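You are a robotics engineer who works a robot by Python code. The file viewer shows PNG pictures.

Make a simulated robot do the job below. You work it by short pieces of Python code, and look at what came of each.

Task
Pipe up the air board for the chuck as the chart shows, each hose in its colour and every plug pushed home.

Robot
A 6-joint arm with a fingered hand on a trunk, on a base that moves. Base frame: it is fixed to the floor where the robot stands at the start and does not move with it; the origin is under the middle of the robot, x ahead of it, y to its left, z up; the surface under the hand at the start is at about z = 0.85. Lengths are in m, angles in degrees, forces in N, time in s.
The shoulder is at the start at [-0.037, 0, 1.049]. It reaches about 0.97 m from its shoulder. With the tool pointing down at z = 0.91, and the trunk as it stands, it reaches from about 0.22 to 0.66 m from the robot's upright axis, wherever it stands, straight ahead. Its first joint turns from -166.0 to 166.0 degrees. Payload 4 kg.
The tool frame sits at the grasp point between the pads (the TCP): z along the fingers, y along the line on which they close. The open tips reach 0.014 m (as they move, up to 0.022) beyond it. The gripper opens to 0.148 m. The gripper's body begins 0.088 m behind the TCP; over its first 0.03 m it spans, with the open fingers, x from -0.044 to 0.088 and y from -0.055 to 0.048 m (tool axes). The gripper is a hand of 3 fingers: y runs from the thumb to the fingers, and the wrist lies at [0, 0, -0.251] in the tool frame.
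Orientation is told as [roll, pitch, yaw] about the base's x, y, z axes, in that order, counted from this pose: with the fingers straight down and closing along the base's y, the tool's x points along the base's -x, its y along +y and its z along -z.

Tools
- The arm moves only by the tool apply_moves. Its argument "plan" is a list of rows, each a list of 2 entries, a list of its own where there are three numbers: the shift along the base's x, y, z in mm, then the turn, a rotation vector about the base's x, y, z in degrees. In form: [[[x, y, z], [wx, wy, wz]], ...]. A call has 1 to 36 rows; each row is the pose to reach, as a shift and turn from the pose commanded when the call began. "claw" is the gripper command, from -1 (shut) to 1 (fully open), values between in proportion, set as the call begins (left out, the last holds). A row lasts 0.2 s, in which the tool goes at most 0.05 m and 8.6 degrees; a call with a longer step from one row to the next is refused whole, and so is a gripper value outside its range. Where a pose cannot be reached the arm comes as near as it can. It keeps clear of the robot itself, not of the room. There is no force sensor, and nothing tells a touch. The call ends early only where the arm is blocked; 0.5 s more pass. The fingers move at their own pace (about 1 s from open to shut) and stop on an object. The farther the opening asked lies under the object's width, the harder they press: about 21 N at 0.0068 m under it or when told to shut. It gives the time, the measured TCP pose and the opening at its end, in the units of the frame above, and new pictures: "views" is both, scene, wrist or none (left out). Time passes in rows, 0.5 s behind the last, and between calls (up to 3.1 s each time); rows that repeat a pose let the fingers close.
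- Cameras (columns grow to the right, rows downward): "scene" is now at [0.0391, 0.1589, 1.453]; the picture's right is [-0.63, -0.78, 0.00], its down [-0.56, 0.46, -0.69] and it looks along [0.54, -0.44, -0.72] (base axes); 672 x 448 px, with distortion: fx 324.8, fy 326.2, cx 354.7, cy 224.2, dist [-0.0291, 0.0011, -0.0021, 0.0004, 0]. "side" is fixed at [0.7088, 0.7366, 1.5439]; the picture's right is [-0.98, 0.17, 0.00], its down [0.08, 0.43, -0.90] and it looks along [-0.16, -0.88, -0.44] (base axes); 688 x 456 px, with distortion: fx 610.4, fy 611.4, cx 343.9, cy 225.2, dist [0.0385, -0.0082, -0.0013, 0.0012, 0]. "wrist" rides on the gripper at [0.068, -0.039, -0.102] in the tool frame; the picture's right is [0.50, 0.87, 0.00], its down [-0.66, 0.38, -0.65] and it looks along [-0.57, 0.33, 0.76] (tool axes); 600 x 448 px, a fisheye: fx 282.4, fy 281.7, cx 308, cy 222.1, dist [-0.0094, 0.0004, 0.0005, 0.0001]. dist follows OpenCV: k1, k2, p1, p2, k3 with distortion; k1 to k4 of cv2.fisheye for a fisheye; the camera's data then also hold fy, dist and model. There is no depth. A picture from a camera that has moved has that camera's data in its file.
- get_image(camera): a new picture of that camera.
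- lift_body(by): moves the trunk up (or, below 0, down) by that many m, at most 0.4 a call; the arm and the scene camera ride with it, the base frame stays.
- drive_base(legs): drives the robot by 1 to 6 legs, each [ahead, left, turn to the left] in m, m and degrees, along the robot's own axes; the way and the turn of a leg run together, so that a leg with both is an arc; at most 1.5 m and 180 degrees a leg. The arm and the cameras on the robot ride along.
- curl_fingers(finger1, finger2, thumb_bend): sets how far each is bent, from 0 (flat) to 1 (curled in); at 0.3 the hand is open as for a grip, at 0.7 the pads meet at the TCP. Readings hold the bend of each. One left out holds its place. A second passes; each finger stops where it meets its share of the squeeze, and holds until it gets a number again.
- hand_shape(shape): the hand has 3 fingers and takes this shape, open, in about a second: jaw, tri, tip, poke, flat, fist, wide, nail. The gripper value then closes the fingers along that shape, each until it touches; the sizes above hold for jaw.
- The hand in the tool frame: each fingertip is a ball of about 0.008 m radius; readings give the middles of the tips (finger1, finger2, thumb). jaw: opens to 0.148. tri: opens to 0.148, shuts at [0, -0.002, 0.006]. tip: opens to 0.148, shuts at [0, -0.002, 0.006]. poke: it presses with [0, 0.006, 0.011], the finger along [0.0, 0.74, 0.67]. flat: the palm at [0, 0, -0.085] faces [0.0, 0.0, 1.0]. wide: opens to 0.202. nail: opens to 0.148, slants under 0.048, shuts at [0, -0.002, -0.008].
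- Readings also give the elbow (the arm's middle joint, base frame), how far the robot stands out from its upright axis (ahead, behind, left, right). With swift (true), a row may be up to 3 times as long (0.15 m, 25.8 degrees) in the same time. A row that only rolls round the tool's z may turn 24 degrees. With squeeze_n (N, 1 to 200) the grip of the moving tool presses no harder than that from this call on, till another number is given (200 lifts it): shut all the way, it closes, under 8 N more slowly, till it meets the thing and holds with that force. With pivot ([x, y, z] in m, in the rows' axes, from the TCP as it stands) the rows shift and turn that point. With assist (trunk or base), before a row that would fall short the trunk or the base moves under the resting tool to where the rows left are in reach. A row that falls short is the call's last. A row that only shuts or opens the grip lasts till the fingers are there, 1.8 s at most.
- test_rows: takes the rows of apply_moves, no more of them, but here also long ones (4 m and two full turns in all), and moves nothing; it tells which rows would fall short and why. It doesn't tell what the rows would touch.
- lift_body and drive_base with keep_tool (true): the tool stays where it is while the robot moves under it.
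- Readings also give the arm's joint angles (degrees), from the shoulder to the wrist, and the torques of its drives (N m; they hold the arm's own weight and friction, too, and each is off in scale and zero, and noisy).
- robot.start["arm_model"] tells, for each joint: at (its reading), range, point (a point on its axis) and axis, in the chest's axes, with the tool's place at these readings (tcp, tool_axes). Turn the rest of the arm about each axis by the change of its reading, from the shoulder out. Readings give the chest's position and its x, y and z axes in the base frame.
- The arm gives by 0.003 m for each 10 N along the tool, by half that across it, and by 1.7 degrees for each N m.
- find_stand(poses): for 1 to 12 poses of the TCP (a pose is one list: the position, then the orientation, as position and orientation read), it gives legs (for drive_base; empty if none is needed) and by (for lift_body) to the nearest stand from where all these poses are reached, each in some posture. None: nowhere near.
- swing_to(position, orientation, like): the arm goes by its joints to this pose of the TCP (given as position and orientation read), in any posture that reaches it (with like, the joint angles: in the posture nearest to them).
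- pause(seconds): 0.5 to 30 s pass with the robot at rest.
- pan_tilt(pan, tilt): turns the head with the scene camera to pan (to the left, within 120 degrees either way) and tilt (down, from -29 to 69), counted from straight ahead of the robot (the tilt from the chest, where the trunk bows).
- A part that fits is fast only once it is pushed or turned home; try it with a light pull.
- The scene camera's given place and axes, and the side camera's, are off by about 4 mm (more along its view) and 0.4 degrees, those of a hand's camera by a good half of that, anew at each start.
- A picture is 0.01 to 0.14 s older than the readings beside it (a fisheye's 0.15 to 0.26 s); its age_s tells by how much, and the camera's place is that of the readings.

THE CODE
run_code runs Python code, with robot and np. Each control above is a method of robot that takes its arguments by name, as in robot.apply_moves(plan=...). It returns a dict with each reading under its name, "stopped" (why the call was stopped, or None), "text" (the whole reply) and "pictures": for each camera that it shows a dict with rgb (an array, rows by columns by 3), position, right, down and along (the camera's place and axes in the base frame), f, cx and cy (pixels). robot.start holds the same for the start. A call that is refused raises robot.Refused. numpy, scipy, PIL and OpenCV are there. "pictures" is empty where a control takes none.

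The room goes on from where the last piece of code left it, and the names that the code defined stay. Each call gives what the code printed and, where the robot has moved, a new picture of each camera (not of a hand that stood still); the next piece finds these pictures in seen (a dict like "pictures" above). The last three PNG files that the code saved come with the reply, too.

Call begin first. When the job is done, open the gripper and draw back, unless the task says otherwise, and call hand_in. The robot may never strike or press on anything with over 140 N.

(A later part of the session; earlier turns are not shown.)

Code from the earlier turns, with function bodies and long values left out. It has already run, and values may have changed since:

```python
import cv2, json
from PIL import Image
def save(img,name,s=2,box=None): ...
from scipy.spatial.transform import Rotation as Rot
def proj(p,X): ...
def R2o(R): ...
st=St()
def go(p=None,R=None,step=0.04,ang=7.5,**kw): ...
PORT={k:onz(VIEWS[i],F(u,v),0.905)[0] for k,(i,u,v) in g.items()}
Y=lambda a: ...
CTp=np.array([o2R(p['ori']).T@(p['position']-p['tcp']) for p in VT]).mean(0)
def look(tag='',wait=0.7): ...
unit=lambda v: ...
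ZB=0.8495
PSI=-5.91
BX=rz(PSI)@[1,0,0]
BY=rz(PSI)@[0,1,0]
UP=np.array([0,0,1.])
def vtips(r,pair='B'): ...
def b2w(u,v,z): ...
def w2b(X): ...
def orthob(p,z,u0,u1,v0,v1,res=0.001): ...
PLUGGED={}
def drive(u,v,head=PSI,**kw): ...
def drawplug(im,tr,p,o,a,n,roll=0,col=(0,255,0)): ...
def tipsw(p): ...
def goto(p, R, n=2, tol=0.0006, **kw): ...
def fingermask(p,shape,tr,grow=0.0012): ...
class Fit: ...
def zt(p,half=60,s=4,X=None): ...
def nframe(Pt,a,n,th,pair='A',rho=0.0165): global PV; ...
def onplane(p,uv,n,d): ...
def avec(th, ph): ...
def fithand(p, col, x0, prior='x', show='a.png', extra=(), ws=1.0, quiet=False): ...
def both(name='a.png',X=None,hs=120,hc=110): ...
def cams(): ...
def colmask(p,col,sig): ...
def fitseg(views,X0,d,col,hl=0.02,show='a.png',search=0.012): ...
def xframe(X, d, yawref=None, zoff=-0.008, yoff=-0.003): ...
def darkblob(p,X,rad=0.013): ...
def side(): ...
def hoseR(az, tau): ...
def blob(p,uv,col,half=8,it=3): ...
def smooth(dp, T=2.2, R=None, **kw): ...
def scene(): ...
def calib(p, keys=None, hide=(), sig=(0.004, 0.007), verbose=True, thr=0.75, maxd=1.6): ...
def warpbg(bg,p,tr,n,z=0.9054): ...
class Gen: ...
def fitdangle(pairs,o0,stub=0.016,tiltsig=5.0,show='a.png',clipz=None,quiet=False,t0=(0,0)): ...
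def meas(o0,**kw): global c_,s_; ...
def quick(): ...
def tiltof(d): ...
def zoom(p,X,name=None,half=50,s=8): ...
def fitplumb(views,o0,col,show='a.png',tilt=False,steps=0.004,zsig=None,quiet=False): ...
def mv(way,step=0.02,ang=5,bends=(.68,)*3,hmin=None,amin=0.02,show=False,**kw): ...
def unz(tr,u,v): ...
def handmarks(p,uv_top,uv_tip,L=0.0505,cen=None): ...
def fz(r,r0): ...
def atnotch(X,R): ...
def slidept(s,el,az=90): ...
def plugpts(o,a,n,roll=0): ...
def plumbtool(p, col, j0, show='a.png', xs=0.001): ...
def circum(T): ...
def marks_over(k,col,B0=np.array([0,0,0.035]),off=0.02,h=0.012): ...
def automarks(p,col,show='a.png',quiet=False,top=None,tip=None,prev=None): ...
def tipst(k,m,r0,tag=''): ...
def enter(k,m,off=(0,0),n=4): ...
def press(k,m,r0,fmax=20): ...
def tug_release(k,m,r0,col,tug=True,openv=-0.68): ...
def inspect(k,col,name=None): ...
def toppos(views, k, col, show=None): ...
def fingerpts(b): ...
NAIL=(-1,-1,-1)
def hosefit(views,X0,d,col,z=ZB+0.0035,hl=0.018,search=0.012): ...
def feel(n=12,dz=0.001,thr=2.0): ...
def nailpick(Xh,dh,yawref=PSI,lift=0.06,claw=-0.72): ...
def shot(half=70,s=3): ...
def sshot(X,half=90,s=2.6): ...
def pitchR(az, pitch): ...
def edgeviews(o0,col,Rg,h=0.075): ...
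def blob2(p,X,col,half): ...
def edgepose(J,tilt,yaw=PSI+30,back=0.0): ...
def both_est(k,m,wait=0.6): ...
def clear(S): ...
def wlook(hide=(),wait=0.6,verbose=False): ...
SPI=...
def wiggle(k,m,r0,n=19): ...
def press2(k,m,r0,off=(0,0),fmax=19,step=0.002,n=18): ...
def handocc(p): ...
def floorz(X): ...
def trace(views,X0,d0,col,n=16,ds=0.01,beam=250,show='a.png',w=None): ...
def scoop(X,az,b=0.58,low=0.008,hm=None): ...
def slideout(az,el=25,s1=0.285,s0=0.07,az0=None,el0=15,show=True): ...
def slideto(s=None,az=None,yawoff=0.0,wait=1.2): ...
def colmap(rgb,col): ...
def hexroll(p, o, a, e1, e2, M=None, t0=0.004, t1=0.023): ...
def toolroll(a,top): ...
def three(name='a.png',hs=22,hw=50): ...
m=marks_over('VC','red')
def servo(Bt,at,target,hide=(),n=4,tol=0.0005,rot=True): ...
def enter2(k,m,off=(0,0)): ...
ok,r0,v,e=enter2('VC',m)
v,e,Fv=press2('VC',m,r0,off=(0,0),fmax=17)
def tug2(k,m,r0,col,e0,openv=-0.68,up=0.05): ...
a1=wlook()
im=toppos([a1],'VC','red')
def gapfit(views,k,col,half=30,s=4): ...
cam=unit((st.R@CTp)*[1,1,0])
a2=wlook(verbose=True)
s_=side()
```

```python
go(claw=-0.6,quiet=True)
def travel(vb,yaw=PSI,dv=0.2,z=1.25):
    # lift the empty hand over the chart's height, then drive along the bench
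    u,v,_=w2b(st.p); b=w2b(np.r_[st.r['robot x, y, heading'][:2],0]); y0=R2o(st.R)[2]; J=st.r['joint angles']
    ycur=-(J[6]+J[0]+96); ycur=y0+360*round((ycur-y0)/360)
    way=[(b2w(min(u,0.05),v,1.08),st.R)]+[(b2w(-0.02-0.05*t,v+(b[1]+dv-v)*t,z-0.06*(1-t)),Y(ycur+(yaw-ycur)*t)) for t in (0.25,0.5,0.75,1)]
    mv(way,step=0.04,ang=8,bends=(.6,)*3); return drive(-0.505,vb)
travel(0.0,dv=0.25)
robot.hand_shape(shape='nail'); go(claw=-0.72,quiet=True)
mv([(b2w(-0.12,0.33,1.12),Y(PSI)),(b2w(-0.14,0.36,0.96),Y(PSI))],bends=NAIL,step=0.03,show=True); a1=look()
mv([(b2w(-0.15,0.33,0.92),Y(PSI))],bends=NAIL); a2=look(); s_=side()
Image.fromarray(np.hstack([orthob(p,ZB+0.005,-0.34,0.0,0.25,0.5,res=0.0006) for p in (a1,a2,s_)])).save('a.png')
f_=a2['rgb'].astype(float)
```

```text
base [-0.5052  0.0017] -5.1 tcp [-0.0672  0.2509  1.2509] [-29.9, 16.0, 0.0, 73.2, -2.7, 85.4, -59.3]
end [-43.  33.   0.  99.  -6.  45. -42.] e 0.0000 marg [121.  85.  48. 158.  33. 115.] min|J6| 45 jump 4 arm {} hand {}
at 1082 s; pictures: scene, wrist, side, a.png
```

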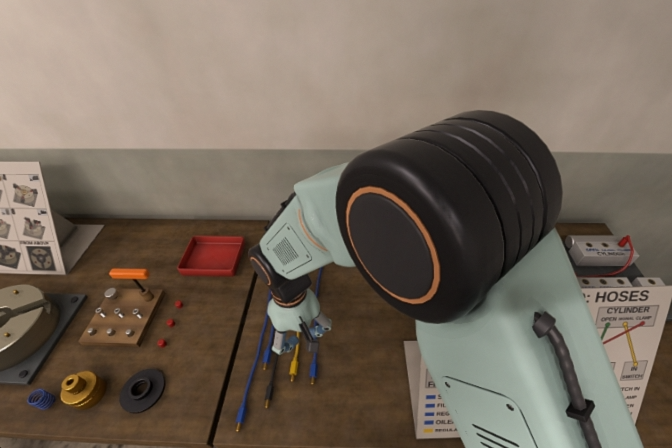

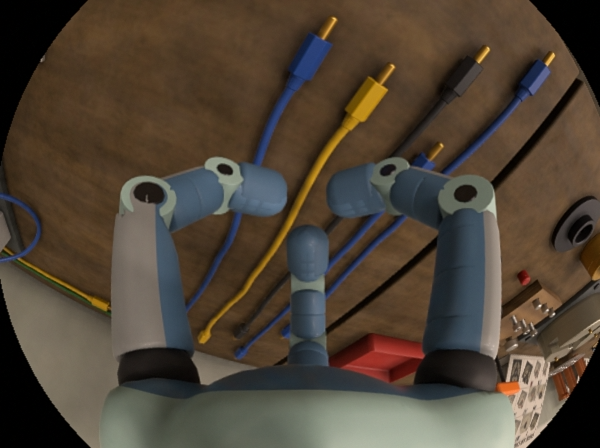

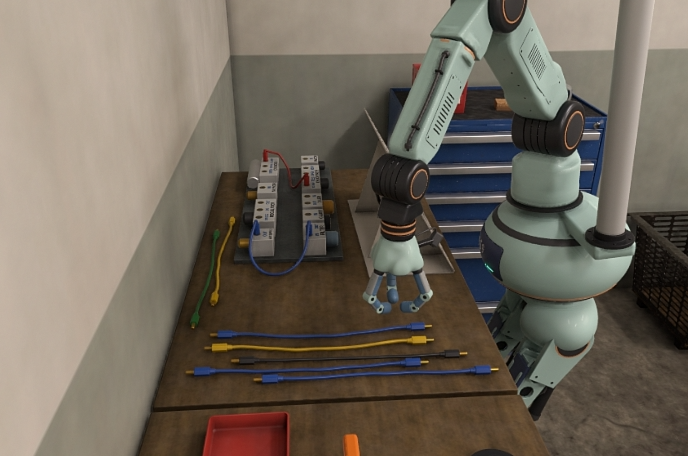

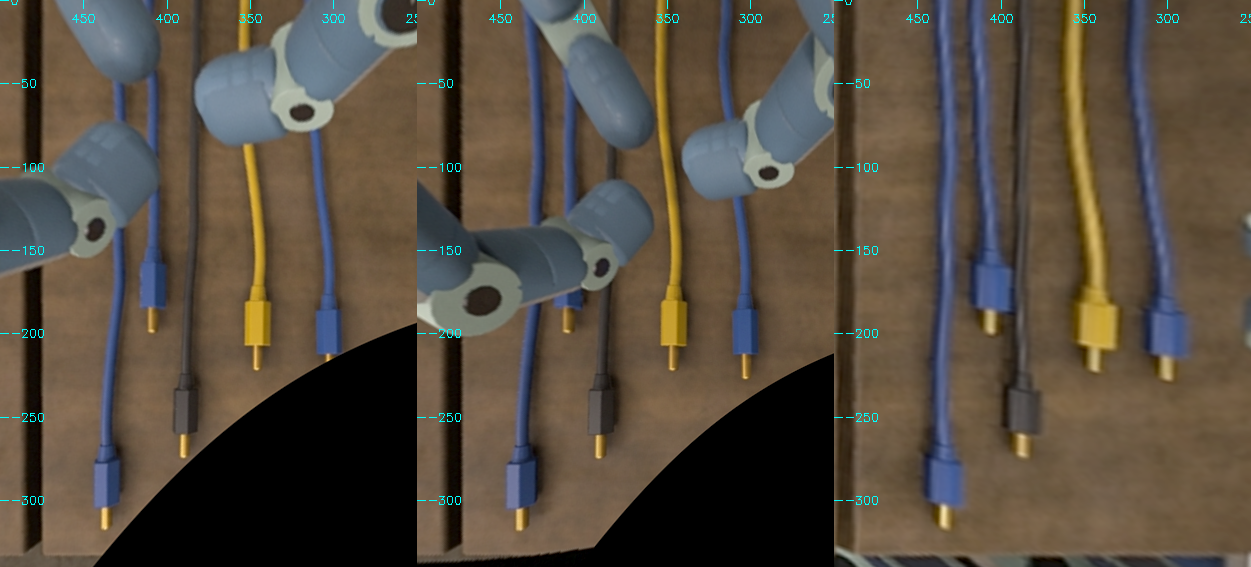

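```python
for nm_,X in dict(yel=(-0.193,0.346,0.858),blk=(-0.246,0.389,0.858),blu=(-0.198,0.302,0.858),brass=(-0.215,0.346,0.856),bench=(-0.25,0.33,0.85),yhose=(-0.12,0.347,0.854),khose=(-0.2,0.386,0.853)).items():
    q=proj(a2,b2w(*X))[0].round().astype(int); c=a2['rgb'][q[1]-1:q[1]+2,q[0]-1:q[0]+2].reshape(-1,3).mean(0); s=c.sum()+25
    print(nm_,c.round(),'R-G %.2f G-B %.2f R-B %.2f'%((c[0]-c[1])/s,(c[1]-c[2])/s,(c[0]-c[2])/s))
Xh,dh,i0=hosefit([a1,a2],b2w(-0.120,0.348,0),BX,'yellow')
im=nailpick(Xh,dh,lift=0.07); s_=side()
Image.fromarray(np.hstack([im,zoom(s_,st.p-0.03*BX,half=42,s=5)[0]])).save('a.png')
```

```text
yel [182. 136.  27.] R-G 0.12 G-B 0.29 R-B 0.42
blk [67. 60. 57.] R-G 0.03 G-B 0.01 R-B 0.05
blu [ 38.  60. 111.] R-G -0.09 G-B -0.22 R-B -0.31
brass [146. 103.  38.] R-G 0.14 G-B 0.21 R-B 0.35
bench [95. 73. 49.] R-G 0.09 G-B 0.10 R-B 0.19
yhose [141. 103.  19.] R-G 0.13 G-B 0.29 R-B 0.42
khose [24. 18. 13.] R-G 0.07 G-B 0.07 R-B 0.14
hose b [-120.   347.7  853. ] score 163
feel steps 6 F 3.7 tcp z -0.6
[[8.2, 5.9, -6.7], [-8.7, 6.6, -6.7], [-1.0, -11.8, -6.8]] 0.0032
[[7.7, 6.4, -6.6], [-6.8, 5.3, -8.2], [0.9, -10.6, -8.4]] 0.0021
at 1104 s; pictures: scene, wrist, side, a.png
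```

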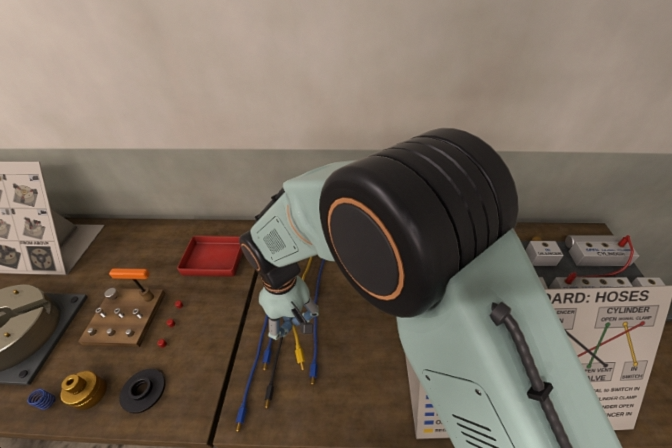

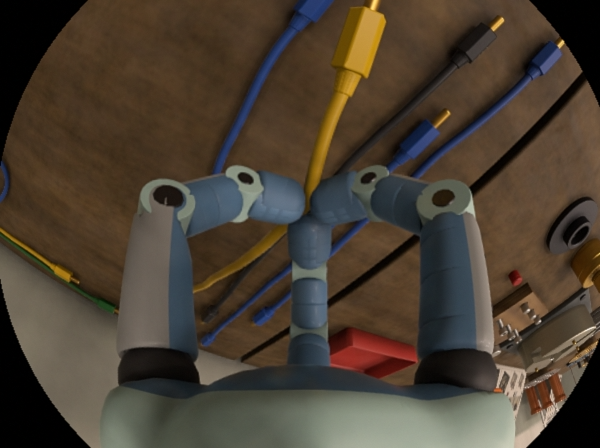

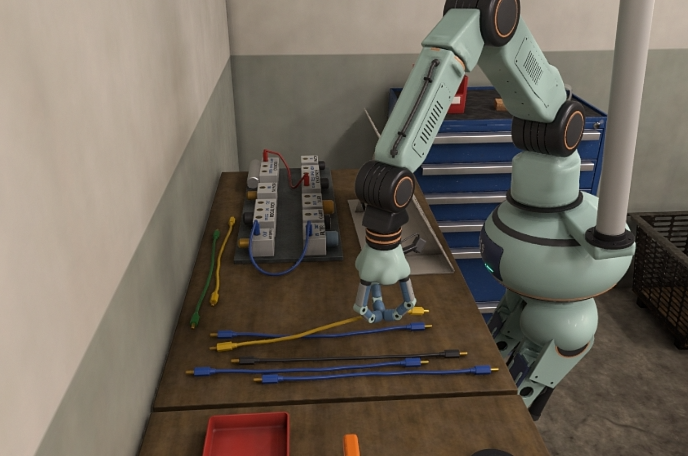

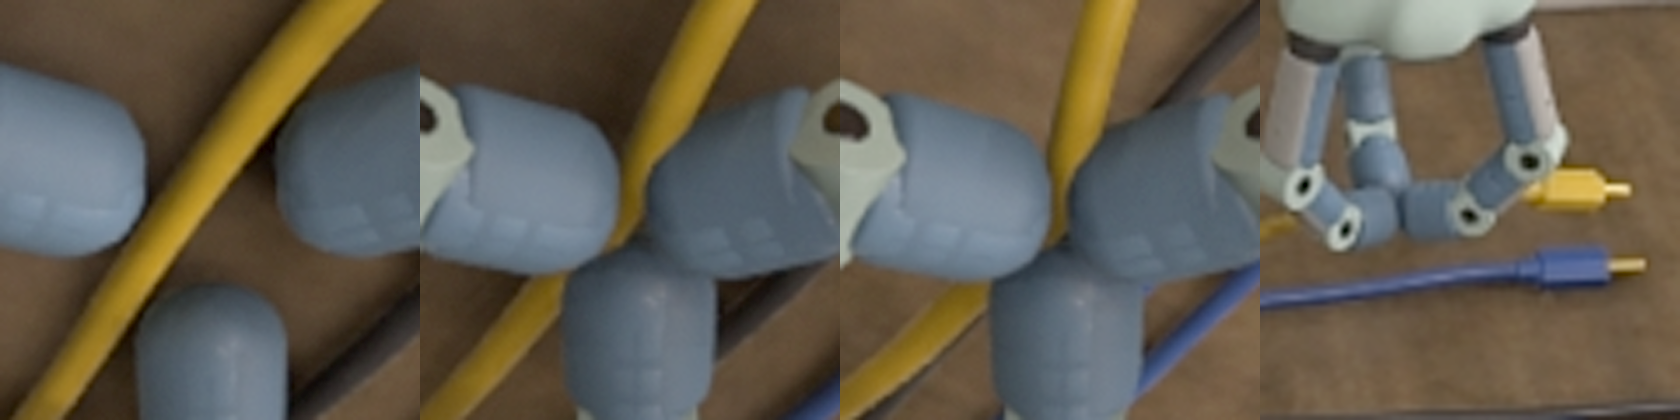

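```python
go(claw=-1,squeeze_n=6,quiet=True)
def flex(u,v,az=172,zs=(0.895,0.88),pitch=35):
    Rp=pitchR(az,pitch); ims=[]
    mv([(b2w(u,v,0.94),Rp)],bends=NAIL,step=0.015,ang=6,show=True)
    for z in zs: 
        mv([(b2w(u,v,z),Rp)],bends=NAIL,step=0.01); a=look(wait=0.5); ims.append(a['rgb'][0:240,200:420])
    mv([(b2w(u,v,0.94),Rp)],bends=NAIL,step=0.01); a=look(wait=0.5); ims.append(a['rgb'][0:240,200:420])
    return np.hstack(ims)
im=flex(-0.19,0.345); save(im,'a.png',1.5); print(vtips(st.r,'A').tolist())
```

```text
end [-62.  30.   0. 123. -78.  39.  79.] e 0.0000 marg [102.  83.  24.  86.  76.  93.] min|J6| 25 jump 17 arm {} hand {}
[[7.5, 4.8, -8.8], [-6.8, 6.0, -7.8], [0.0, -9.6, -7.1]]
at 1112 s; pictures: scene, wrist, side, a.png
```

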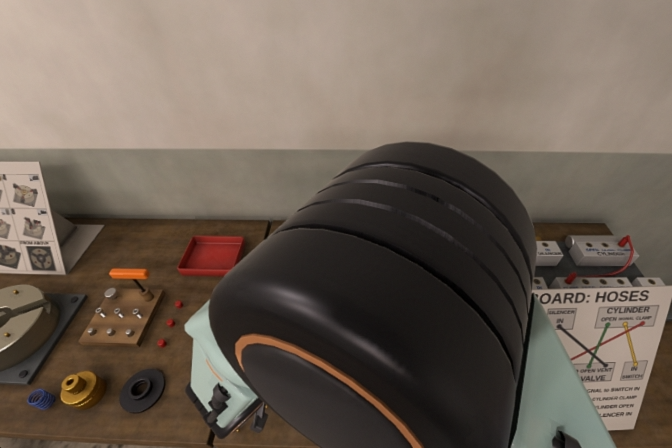

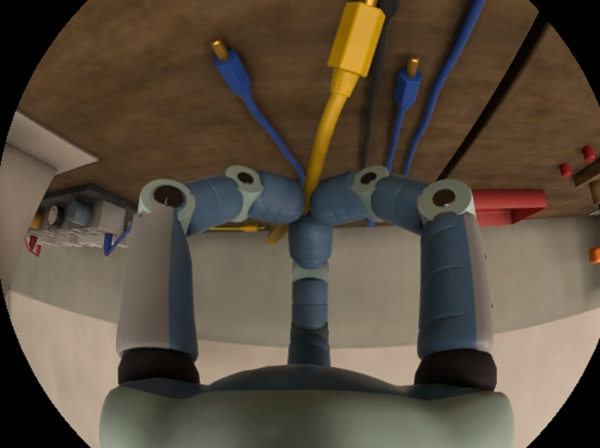

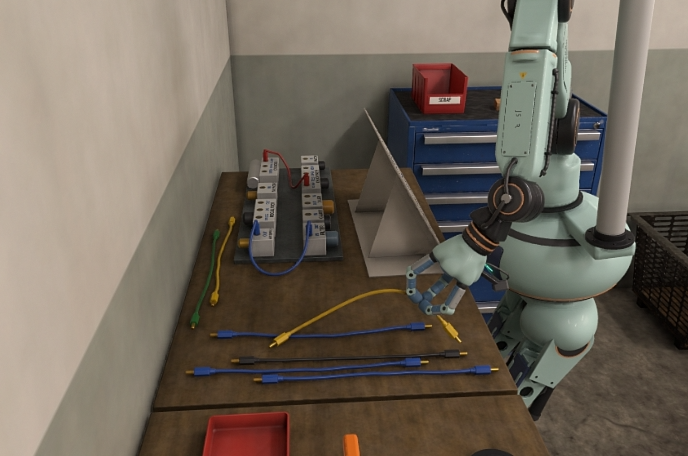

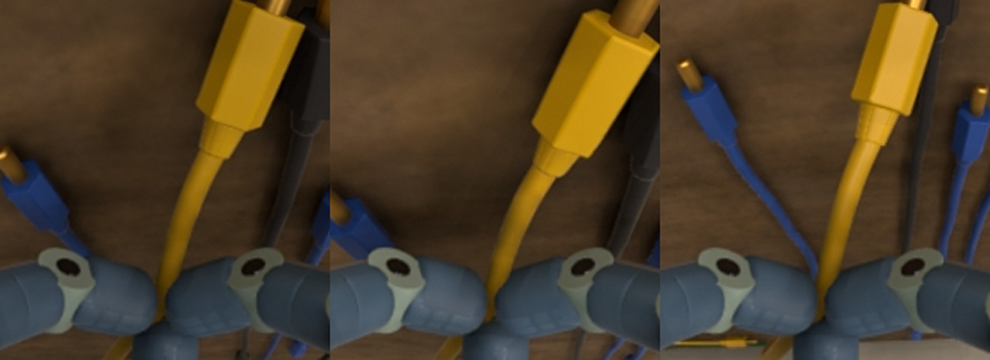

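```python
im=flex(-0.19,0.335,az=190,zs=(0.895,0.884),pitch=48); save(im,'a.png',1.5); print(vtips(st.r,'A').tolist())
```

```text
end [ -62.   31.    0.  136. -117.   47.  105.] e 0.0000 marg [102.  87.  11.  47.  68.  67.] min|J6| 39 jump 10 arm {} hand {}
[[7.7, 6.4, -8.2], [-6.8, 6.0, -7.8], [0.0, -9.8, -7.9]]
at 1119 s; pictures: scene, wrist, side, a.png
```

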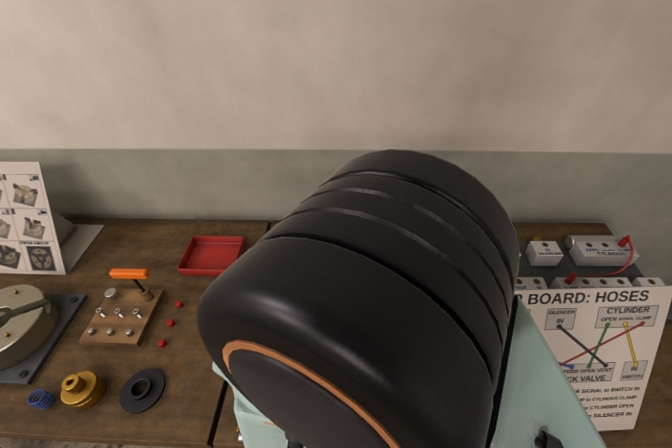

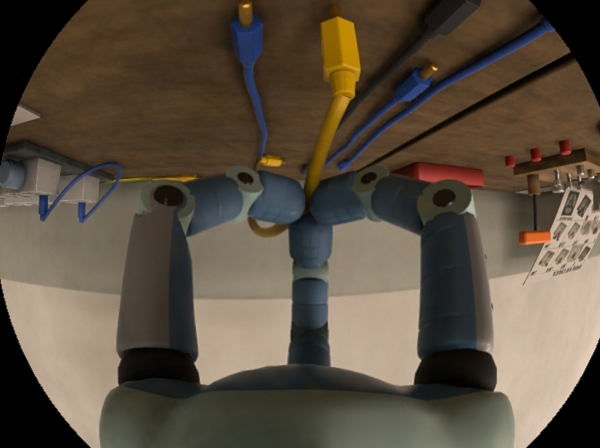

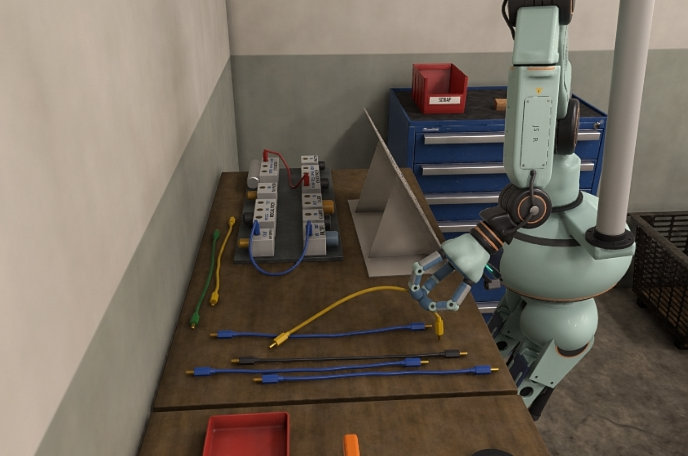

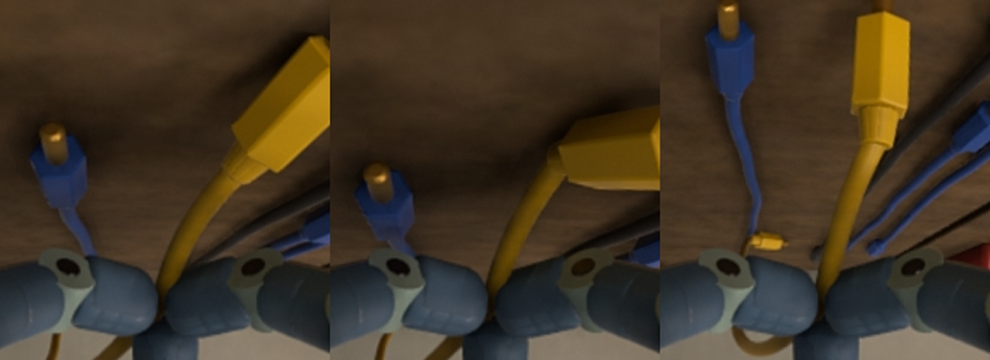

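```python
Re=hoseR(180,0)
mv([(b2w(-0.17,0.33,0.97),pitchR(185,20)),(b2w(-0.12,0.30,1.05),Re),(b2w(-0.05,0.25,1.19),Re)],bends=NAIL,step=0.015,ang=6,show=True)
ims=[sshot(b2w(0.0,0.26,0.98),half=110,s=1.8)]
for P_ in ((-0.03,0.24,1.10),(0.0,0.24,1.03),(0.03,0.24,0.98)):
    mv([(b2w(*P_),Re)],bends=NAIL,step=0.012); ims.append(sshot(b2w(0.0,0.26,0.93),half=110,s=1.8))
Image.fromarray(np.hstack(ims)).save('a.png'); print(vtips(st.r,'A').tolist())
```

```text
end [-28.  19.   0.  78.  -3.  77. -60.] e 0.0000 marg [104.  90.  13.  53.  38.  75.] min|J6| 25 jump 21 arm {} hand {}
[[7.7, 6.4, -8.2], [-6.8, 6.0, -7.8], [0.0, -9.8, -7.9]]
at 1137 s; pictures: scene, wrist, side, a.png
```

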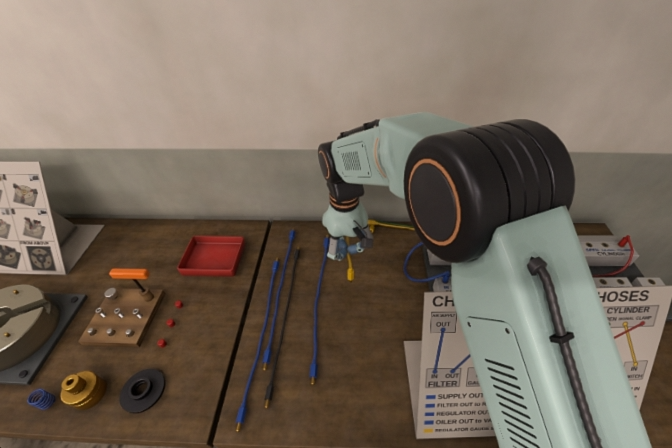

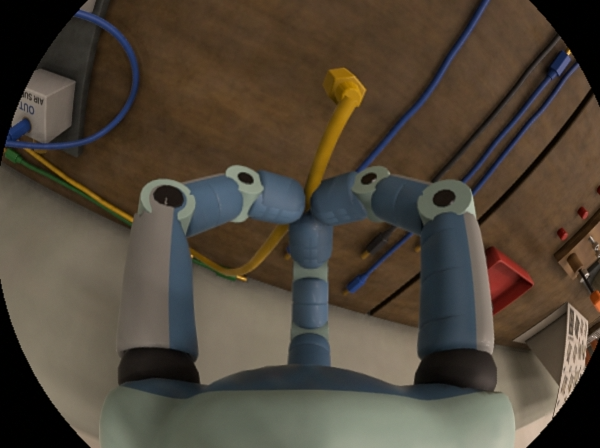

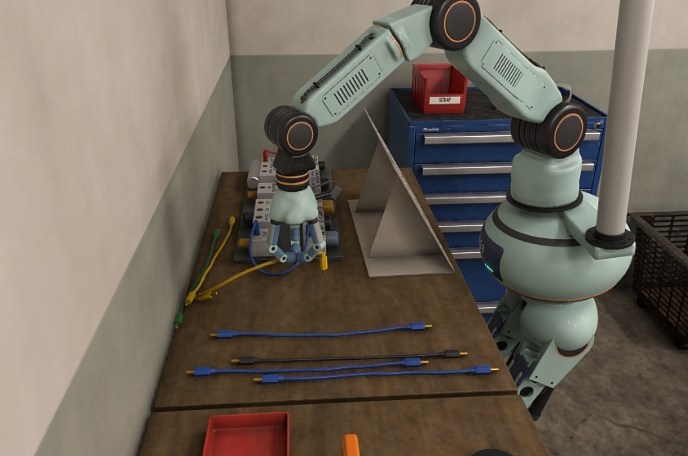

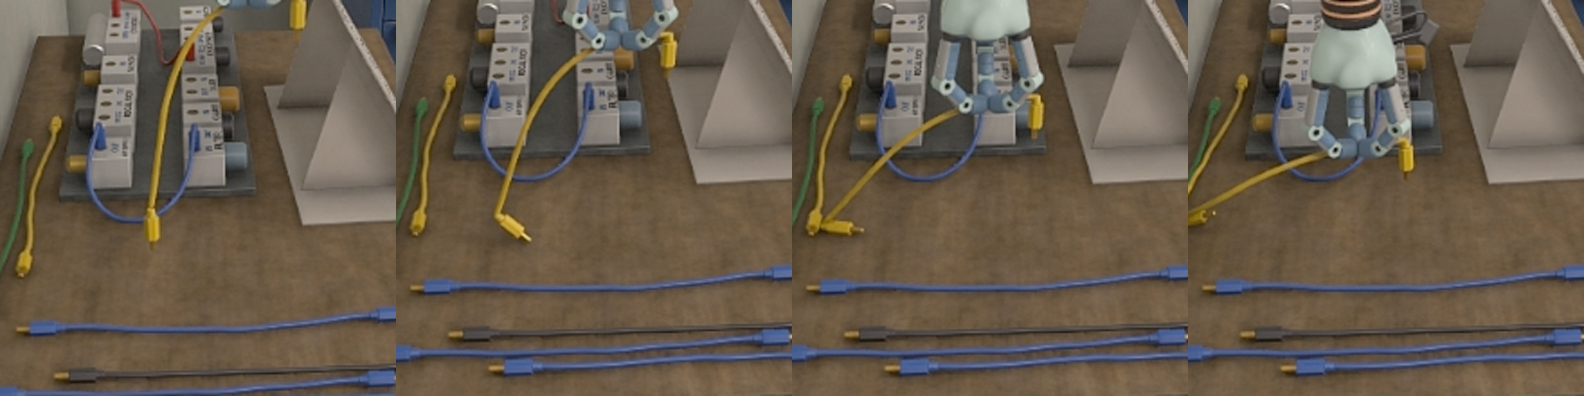

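```python
mv([(b2w(-0.08,0.24,1.0),Re),(b2w(-0.18,0.24,0.96),Re)],bends=NAIL,step=0.015)
drive(-0.505,-0.10,keep_tool=True)
def layedge(v,u=-0.328,az=175):
    Re=hoseR(az,0)
    mv([(b2w(u,v,0.93),Re),(b2w(u,v,0.87),Re)],bends=NAIL,step=0.012,show=True); robot.pause(seconds=0.5)
    goto(b2w(u,v,0.858),Re,n=1); go(claw=-0.6,quiet=True); robot.pause(seconds=0.5); go(st.p+[0,0,0.05],step=0.01,quiet=True)
    robot.hand_shape(shape='jaw'); go(claw=-0.5,quiet=True)
layedge(0.24)
o0=b2w(-0.372,0.235,0.805)
V=edgeviews(o0,'yellow',Y(PSI+30))
f=fitplumb(V,o0,'yellow',steps=0.007)
print([hexroll(p,f['o'],-UP,BX,BY,M=fingermask(p,p['rgb'].shape[:2],(0,0,1))) for p in V[:2]])
```

```text
base [-0.5031 -0.1018] -4.9 tcp [-0.1813  0.2402  0.9606] [-44.4, 27.7, 0.0, 108.1, -5.8, 40.2, -40.5]
end [-59.  32.   0. 127. -15.  19. -11.] e 0.0000 marg [104.  86.  20. 149.  78. 136.] min|J6| 19 jump 6 arm {} hand {'bench': 20}
plumb o b [-380.6  243.3  795.6] roll 32 tilt [] score 617
[(40, 0.27169015673440433), (48, 0.3188059435903412)]
at 1164 s; pictures: scene, wrist, side, a.png
```

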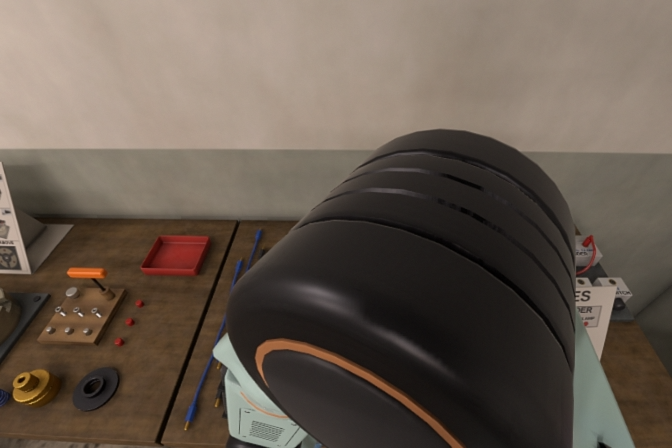

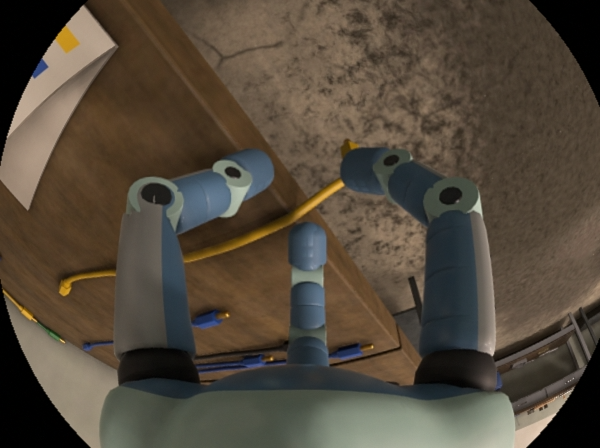

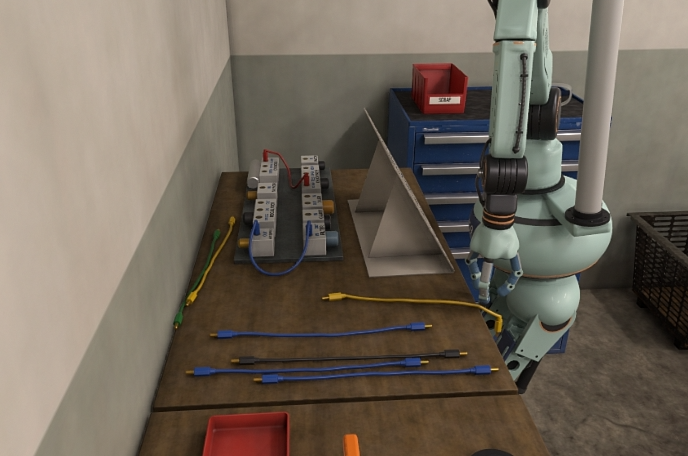

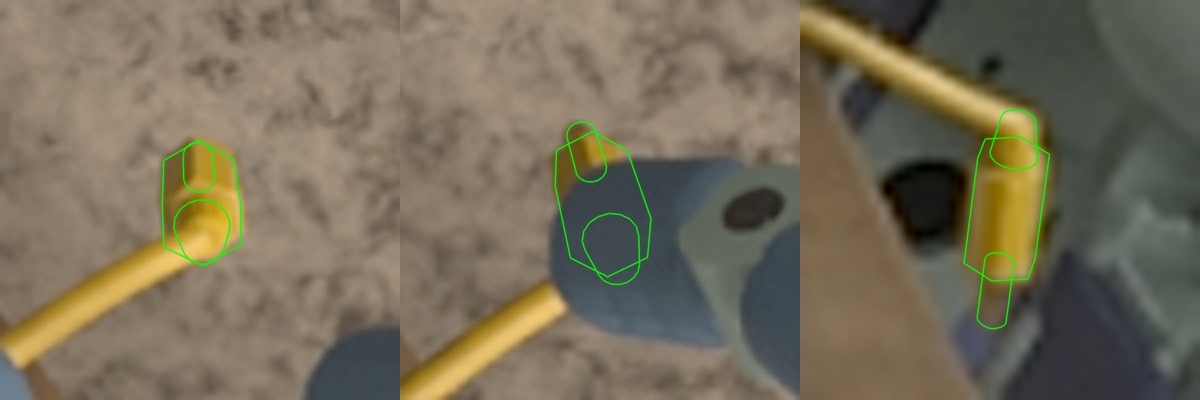

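```python
def edgepose(J,tilt,yaw=PSI+30,back=0.0):
    R=Rot.from_rotvec(-np.cross(UP,BX)*np.radians(tilt)).as_matrix()@Y(yaw)
    return J+R[:,2]*(0.012-back),R
def circmean(rs,w=None):
    z=sum((1 if w is None else w[i])*np.exp(2j*np.pi*r/60) for i,r in enumerate(rs)); return (np.angle(z)*60/2/np.pi)%60
def edgefit(f,V,col,tilt,yo):
    go(claw=-0.6,quiet=True); J=f['o']+[0,0,0.034]; V2=[]
    for back,dv in ((0.055,0.0),(0.032,0.0)):
        p_,R_=edgepose(J,tilt,PSI+yo,back); mv([(p_,R_)],bends=(.62,)*3,step=0.012,ang=5); V2.append(look(wait=0.8))
    f=fitplumb([V[0],V[2]]+V2,f['o'],col,steps=0.003)
    rr=[hexroll(p,f['o'],-UP,BX,BY,M=fingermask(p,p['rgb'].shape[:2],(0,0,1))) for p in [V[0]]+V2]; print('rolls',rr)
    f['flat']=circmean([r[0] for r in rr],[0.5,1,1.5]); print('flat az %.0f -> yaw offset %.0f'%(f['flat'],(f['flat']+30)%60)); return f
f=edgefit(f,V,'yellow',8,14)
```

```text
plumb o b [-380.4  243.   796.5] roll 53 tilt [] score 2044
rolls [(38, 0.29017378306954866), (42, 0.23450692810758805), (46, 0.19955812004587922)]
flat az 43 -> yaw offset 13
at 1169 s; pictures: scene, wrist, side, a.png
```

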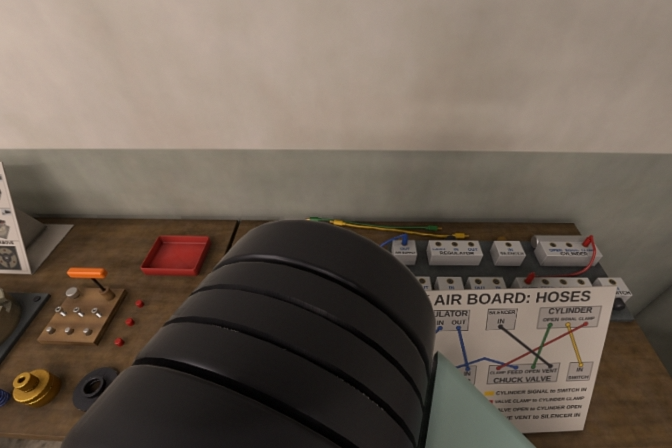

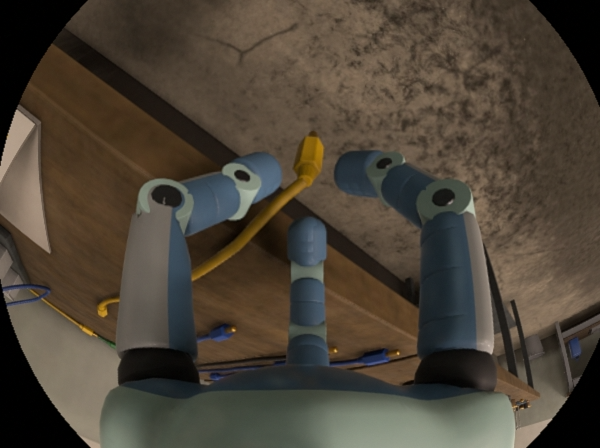

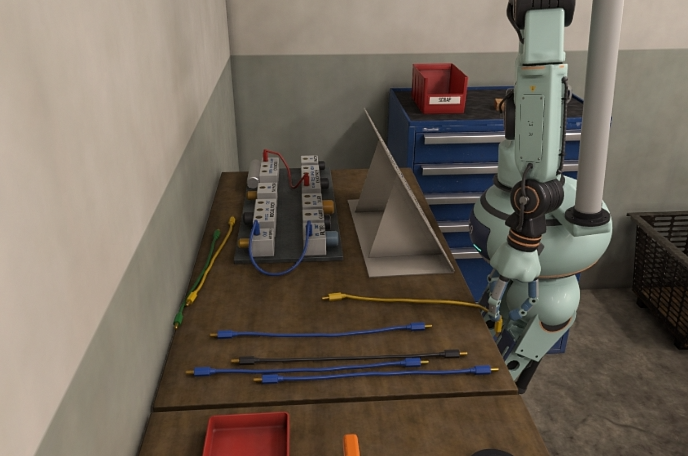

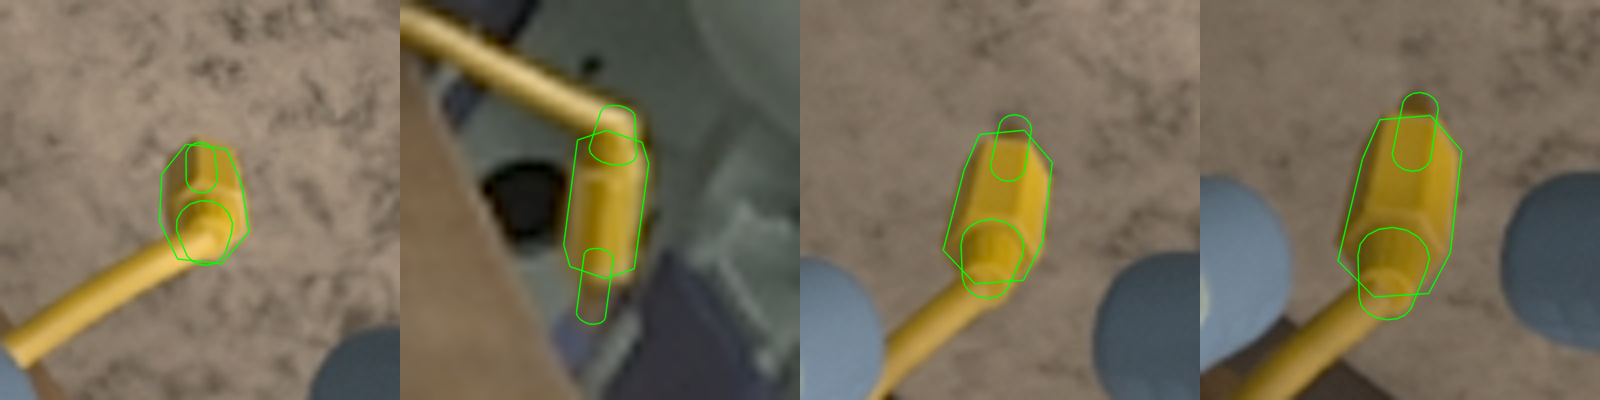

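```python
def edgegrasp(f,col,tilt,yo,sq=10):
    J=f['o']+[0,0,0.0335]
    p_,R_=edgepose(J,tilt,PSI+yo,0.015); mv([(p_,R_)],bends=(.62,)*3,step=0.008); goto(p_,R_,n=2)
    p_,R_=edgepose(J,tilt,PSI+yo,0.0); mv([(st.p+R_[:,2]*0.015,st.R)],bends=(.62,)*3,step=0.005,show=True); a=goto(p_,R_,n=1); ims=[zt(a,50,4,X=st.p)]
    go(claw=-1,squeeze_n=6,quiet=True); a=look(wait=0.8); ims.append(zt(a,50,4,X=st.p)); print(vtips(st.r,'A').tolist(),st.r['opening'])
    go(claw=-1,squeeze_n=sq,quiet=True); mv([(st.p-st.R[:,2]*0.06,st.R)],step=0.01); a=look(wait=0.5); print(vtips(st.r,'A').tolist(),st.r['opening'])
    m=automarks(a,col,show=None); Image.fromarray(np.hstack(ims+[m['im']])).save('a.png'); return m
m=edgegrasp(f,'yellow',8,14)
```

```text
end [-70.  40.   0. 132. -73.  14.  40.] e 0.0000 marg [ 94.  78.  15.  91. 101. 132.] min|J6| 14 jump 0 arm {} hand {'bench': 7}
[[11.7, 7.0, 6.4], [-10.7, 6.2, 5.3], [-0.1, -11.9, 6.2]] 0.0085
[[11.7, 7.0, 6.4], [-10.7, 6.2, 5.3], [0.2, -10.7, 6.2]] 0.0086
top [  1.2   0.6 -14.6] tip [-0.5  1.9 35.4] tilt x,y [-1.9  1.5] res [-0.  -0.2 -0.3  0. ]
   px [308.8 223.8] [309. 168.] scores 0.80 0.61
at 1180 s; pictures: scene, wrist, side, a.png
```

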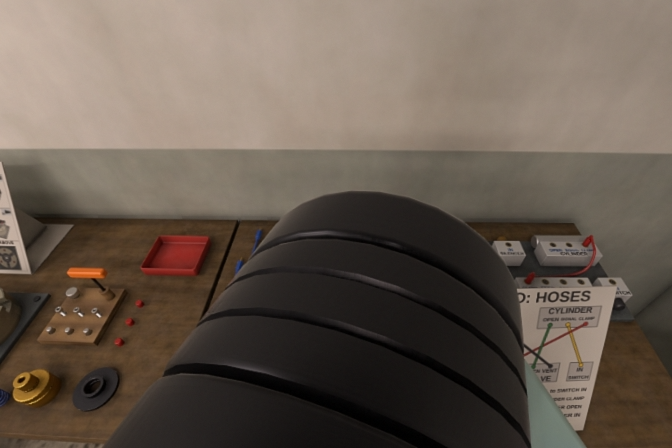

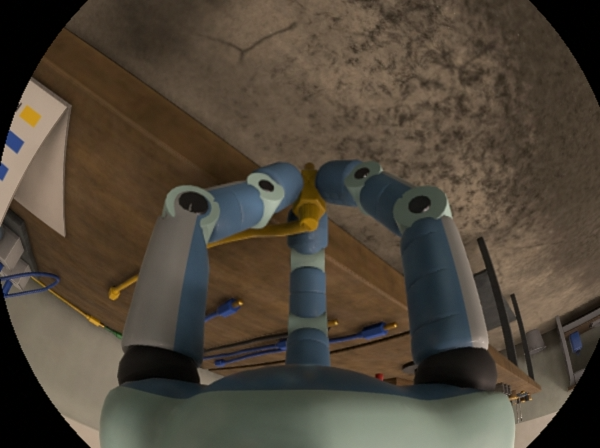

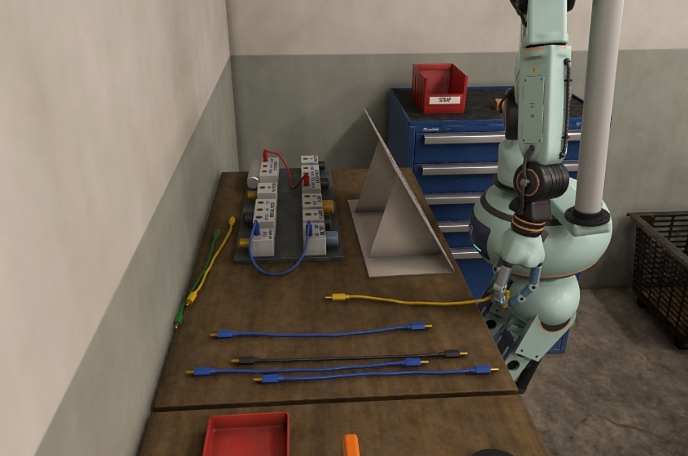

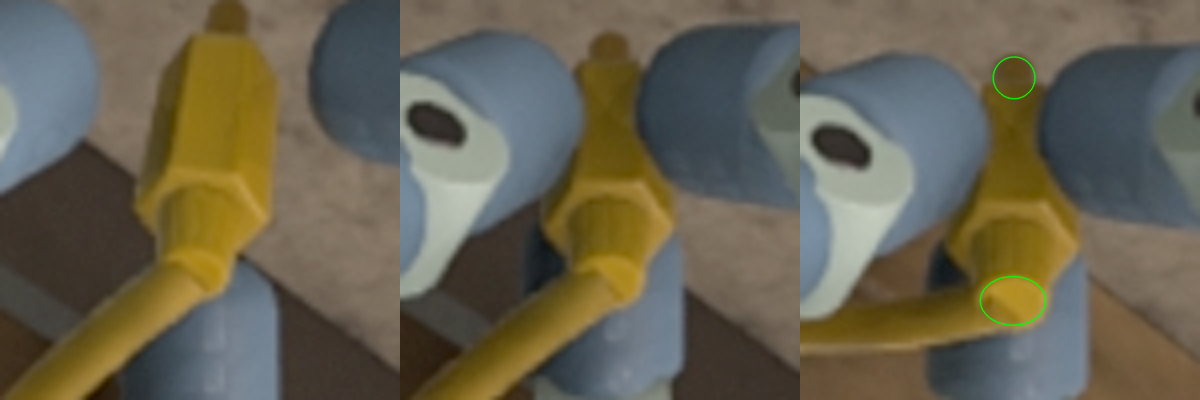

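```python
def lift_and_drive(vb,v0):
    b=w2b(np.r_[st.r['robot x, y, heading'][:2],0])
    mv([(b2w(-0.30,v0,0.98),Y(PSI+20)),(b2w(-0.16,v0,1.15),Y(PSI+15)),(b2w(-0.08,min(v0,0.22),1.27),Y(PSI)),(b2w(-0.07,b[1]+0.25,1.32),Y(PSI))],step=0.02,ang=5,show=True)
    drive(-0.505,vb)
lift_and_drive(-0.30,0.24)
Rc=Y(-156)
way=[(b2w(-0.05,-0.15,1.32),Y(-50)),(b2w(-0.04,-0.33,1.32),Y(-110)),(b2w(-0.08,-0.48,1.31),Rc),(b2w(-0.21,-0.495,1.26),Rc)]
mv(way,step=0.018,ang=6,show=True); robot.pause(seconds=1.0)
way=[(b2w(-0.20,-0.495,1.19),Rc),(b2w(-0.13,-0.50,1.10),Rc),(b2w(-0.05,-0.51,1.02),Rc),(b2w(0.0,-0.512,0.975),Rc)]
mv(way,step=0.012,show=True); print(vtips(st.r,'A').tolist(),st.r['opening'])
m=marks_over('SW','yellow'); print(m['ok']); Image.fromarray(m['im']).save('a.png')
```

```text
end [-30.  18.   0.  59.  -3.  98. -60.] e 0.0000 marg [ 95.  91.  15. 129.  17. 112.] min|J6| 20 jump 15 arm {} hand {}
base [-0.51   -0.3022] -5.1 tcp [-0.0703 -0.0534  1.3194] [-30.4, 17.7, 0.0, 59.2, -3.3, 98.3, -59.4]
end [ 36.  -7.   0. 102.   3.  81.  24.] e 0.0000 marg [128.  77.  45. 161.  17. 117.] min|J6| 81 jump 7 arm {} hand {}
end [23. 35.  0. 89.  3. 51. 36.] e 0.0000 marg [129.  77.  37. 161.  38. 136.] min|J6| 51 jump 4 arm {} hand {}
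[[11.3, 5.8, 6.3], [-10.7, 6.2, 5.3], [0.2, -10.7, 6.2]] 0.0087
top [  1.1   0.2 -15.3] tip [-0.8  2.2 34.7] tilt x,y [-2.2  2.3] res [ 0.   0.1  0.2 -0. ]
   px [307.9 224.8] [309.2 169.2] scores 1.17 0.64
True
at 1207 s; pictures: scene, wrist, side, a.png
```

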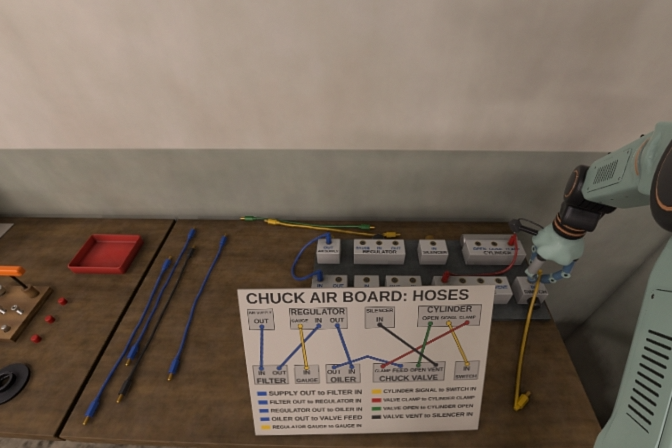

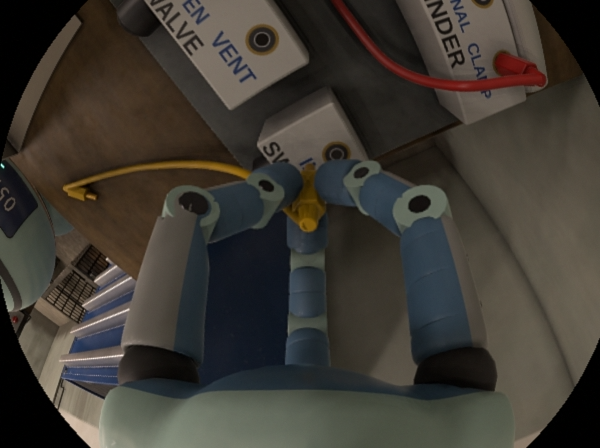

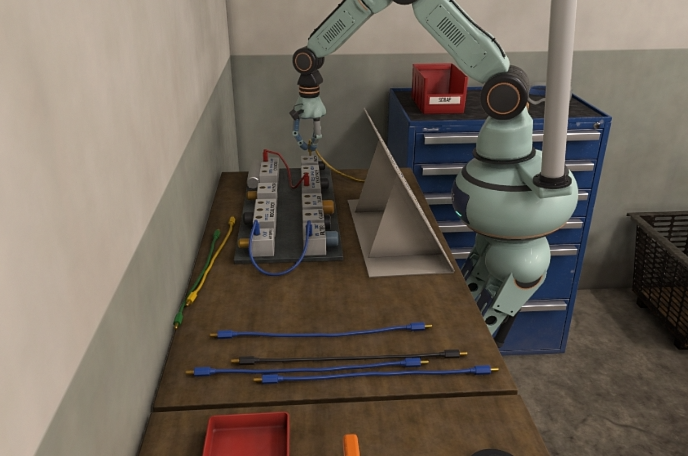

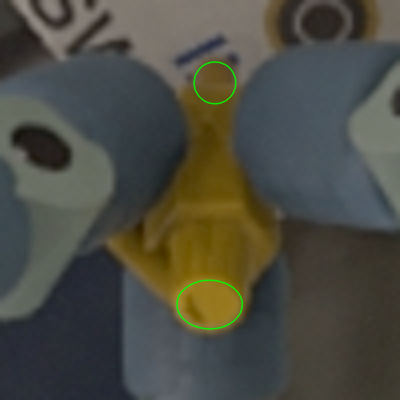

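```python
def enter2(k,m,off=(0,0)):
    off=np.array(off,float); v=servo(m['B'],m['a'],PORT[k]+(off[0]*BX+off[1]*BY)/1000+[0,0,0.005],hide=(k,),n=3)
    go(st.p-[0,0,0.002],quiet=True); v,e,_=tipst(k,m,None); r0=st.r; log=[(e.round(1).tolist(),0)]; hit=None
    for i in range(9):
        d=np.clip((off-e[:2])*0.6,-0.8,0.8)
        go(st.p+(d[0]*BX+d[1]*BY)/1000-[0,0,0.0013],quiet=True); v,e,Fv=tipst(k,m,r0); log.append((e.round(1).tolist(),float(round(Fv[2],1))))
        if e[2]<-3.8: break
        if Fv[2]>3.0: hit=e[2]; break
    print('enter',log[-4:])
    if hit is not None and hit>-1.7:
        log=[]
        for i in range(len(SPI)):
            d=np.clip((off+np.array(SPI[i])-e[:2])*0.7,-1.0,1.0); dz=np.clip((Fv[2]-2.5)*0.3,-1.0,1.5)
            go(st.p+(d[0]*BX+d[1]*BY+dz*UP)/1000,quiet=True); v,e,Fv=tipst(k,m,r0); log.append((e.round(1).tolist(),float(round(Fv[2],1))))
            if e[2]<hit-1.7: break
        print('wiggle',log)
        return e[2]<hit-1.7,r0,v,e
    return True,r0,v,e
def press2(k,m,r0,off=(0,0),fmax=19,step=0.002,n=18):
    log=[]; d=np.zeros(2)
    for i in range(n):
        go(st.p+(d[0]*BX+d[1]*BY)/1000-[0,0,step],quiet=True); v,e,Fv=tipst(k,m,r0); log.append((float(round(e[2],1)),float(round(Fv[2],1))))
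        d=np.clip((np.array(off)-e[:2])*0.5,-0.7,0.7)
        if Fv[2]>(fmax if e[2]<-5 else 12) or e[2]<-20: break
    print('press',log,'xy',e[:2].round(1),'open',st.r['opening']); return v,e,Fv
G_={}
def insert(k,m,col,off=(0,0),sq=15):
    ok,r0,v,e=enter2(k,m,off); ims=[zt(v,50,4)]; G_.update(r0=r0,e=e); done=False
    if ok:
        go(claw=-1,squeeze_n=sq,quiet=True); v,e,Fv=press2(k,m,r0,off=np.clip(e[:2],-1,1)*0.6); ims.append(zt(v,50,4)); G_['e']=e
        if e[2]<-13 and Fv[2]>17: done=tug2(k,m,r0,col,e[2]); v=wlook(); ims.append(zoom(v,PORT[k]+[0,0,0.015],half=50,s=4)[0])
    Image.fromarray(np.hstack(ims)).save('a.png'); print(k,'done' if done else 'NOT DONE'); return done
insert('SW',m,'yellow')
```

```text
servo [[-15.4, 5.3, 12.8], [1.1, -0.3, 5.3], [0.1, -0.3, 5.4]] tilt [0.1 0.3]
enter [([-0.8, 0.5, -1.2], 0.7), ([-0.2, 0.5, -3.1], 2.2), ([-0.3, 0.5, -3.6], 2.3), ([0.1, 0.3, -4.3], 4.1)]
press [(-5.8, 2.6), (-7.8, 4.2), (-8.7, 7.1), (-9.3, 8.7), (-10.1, 10.7), (-13.8, 9.5), (-14.6, 10.1), (-15.0, 13.2), (-15.5, 15.9), (-15.9, 19.7)] xy [0.3 0.4] open 0.0109
tug [(-16.2, 7.5), (-15.7, 5.0), (-15.4, 1.0), (-14.9, -1.4), (-14.6, -4.2), (-15.1, 16.2)] HELD
SW done
at 1238 s; pictures: scene, wrist, side, a.png
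```

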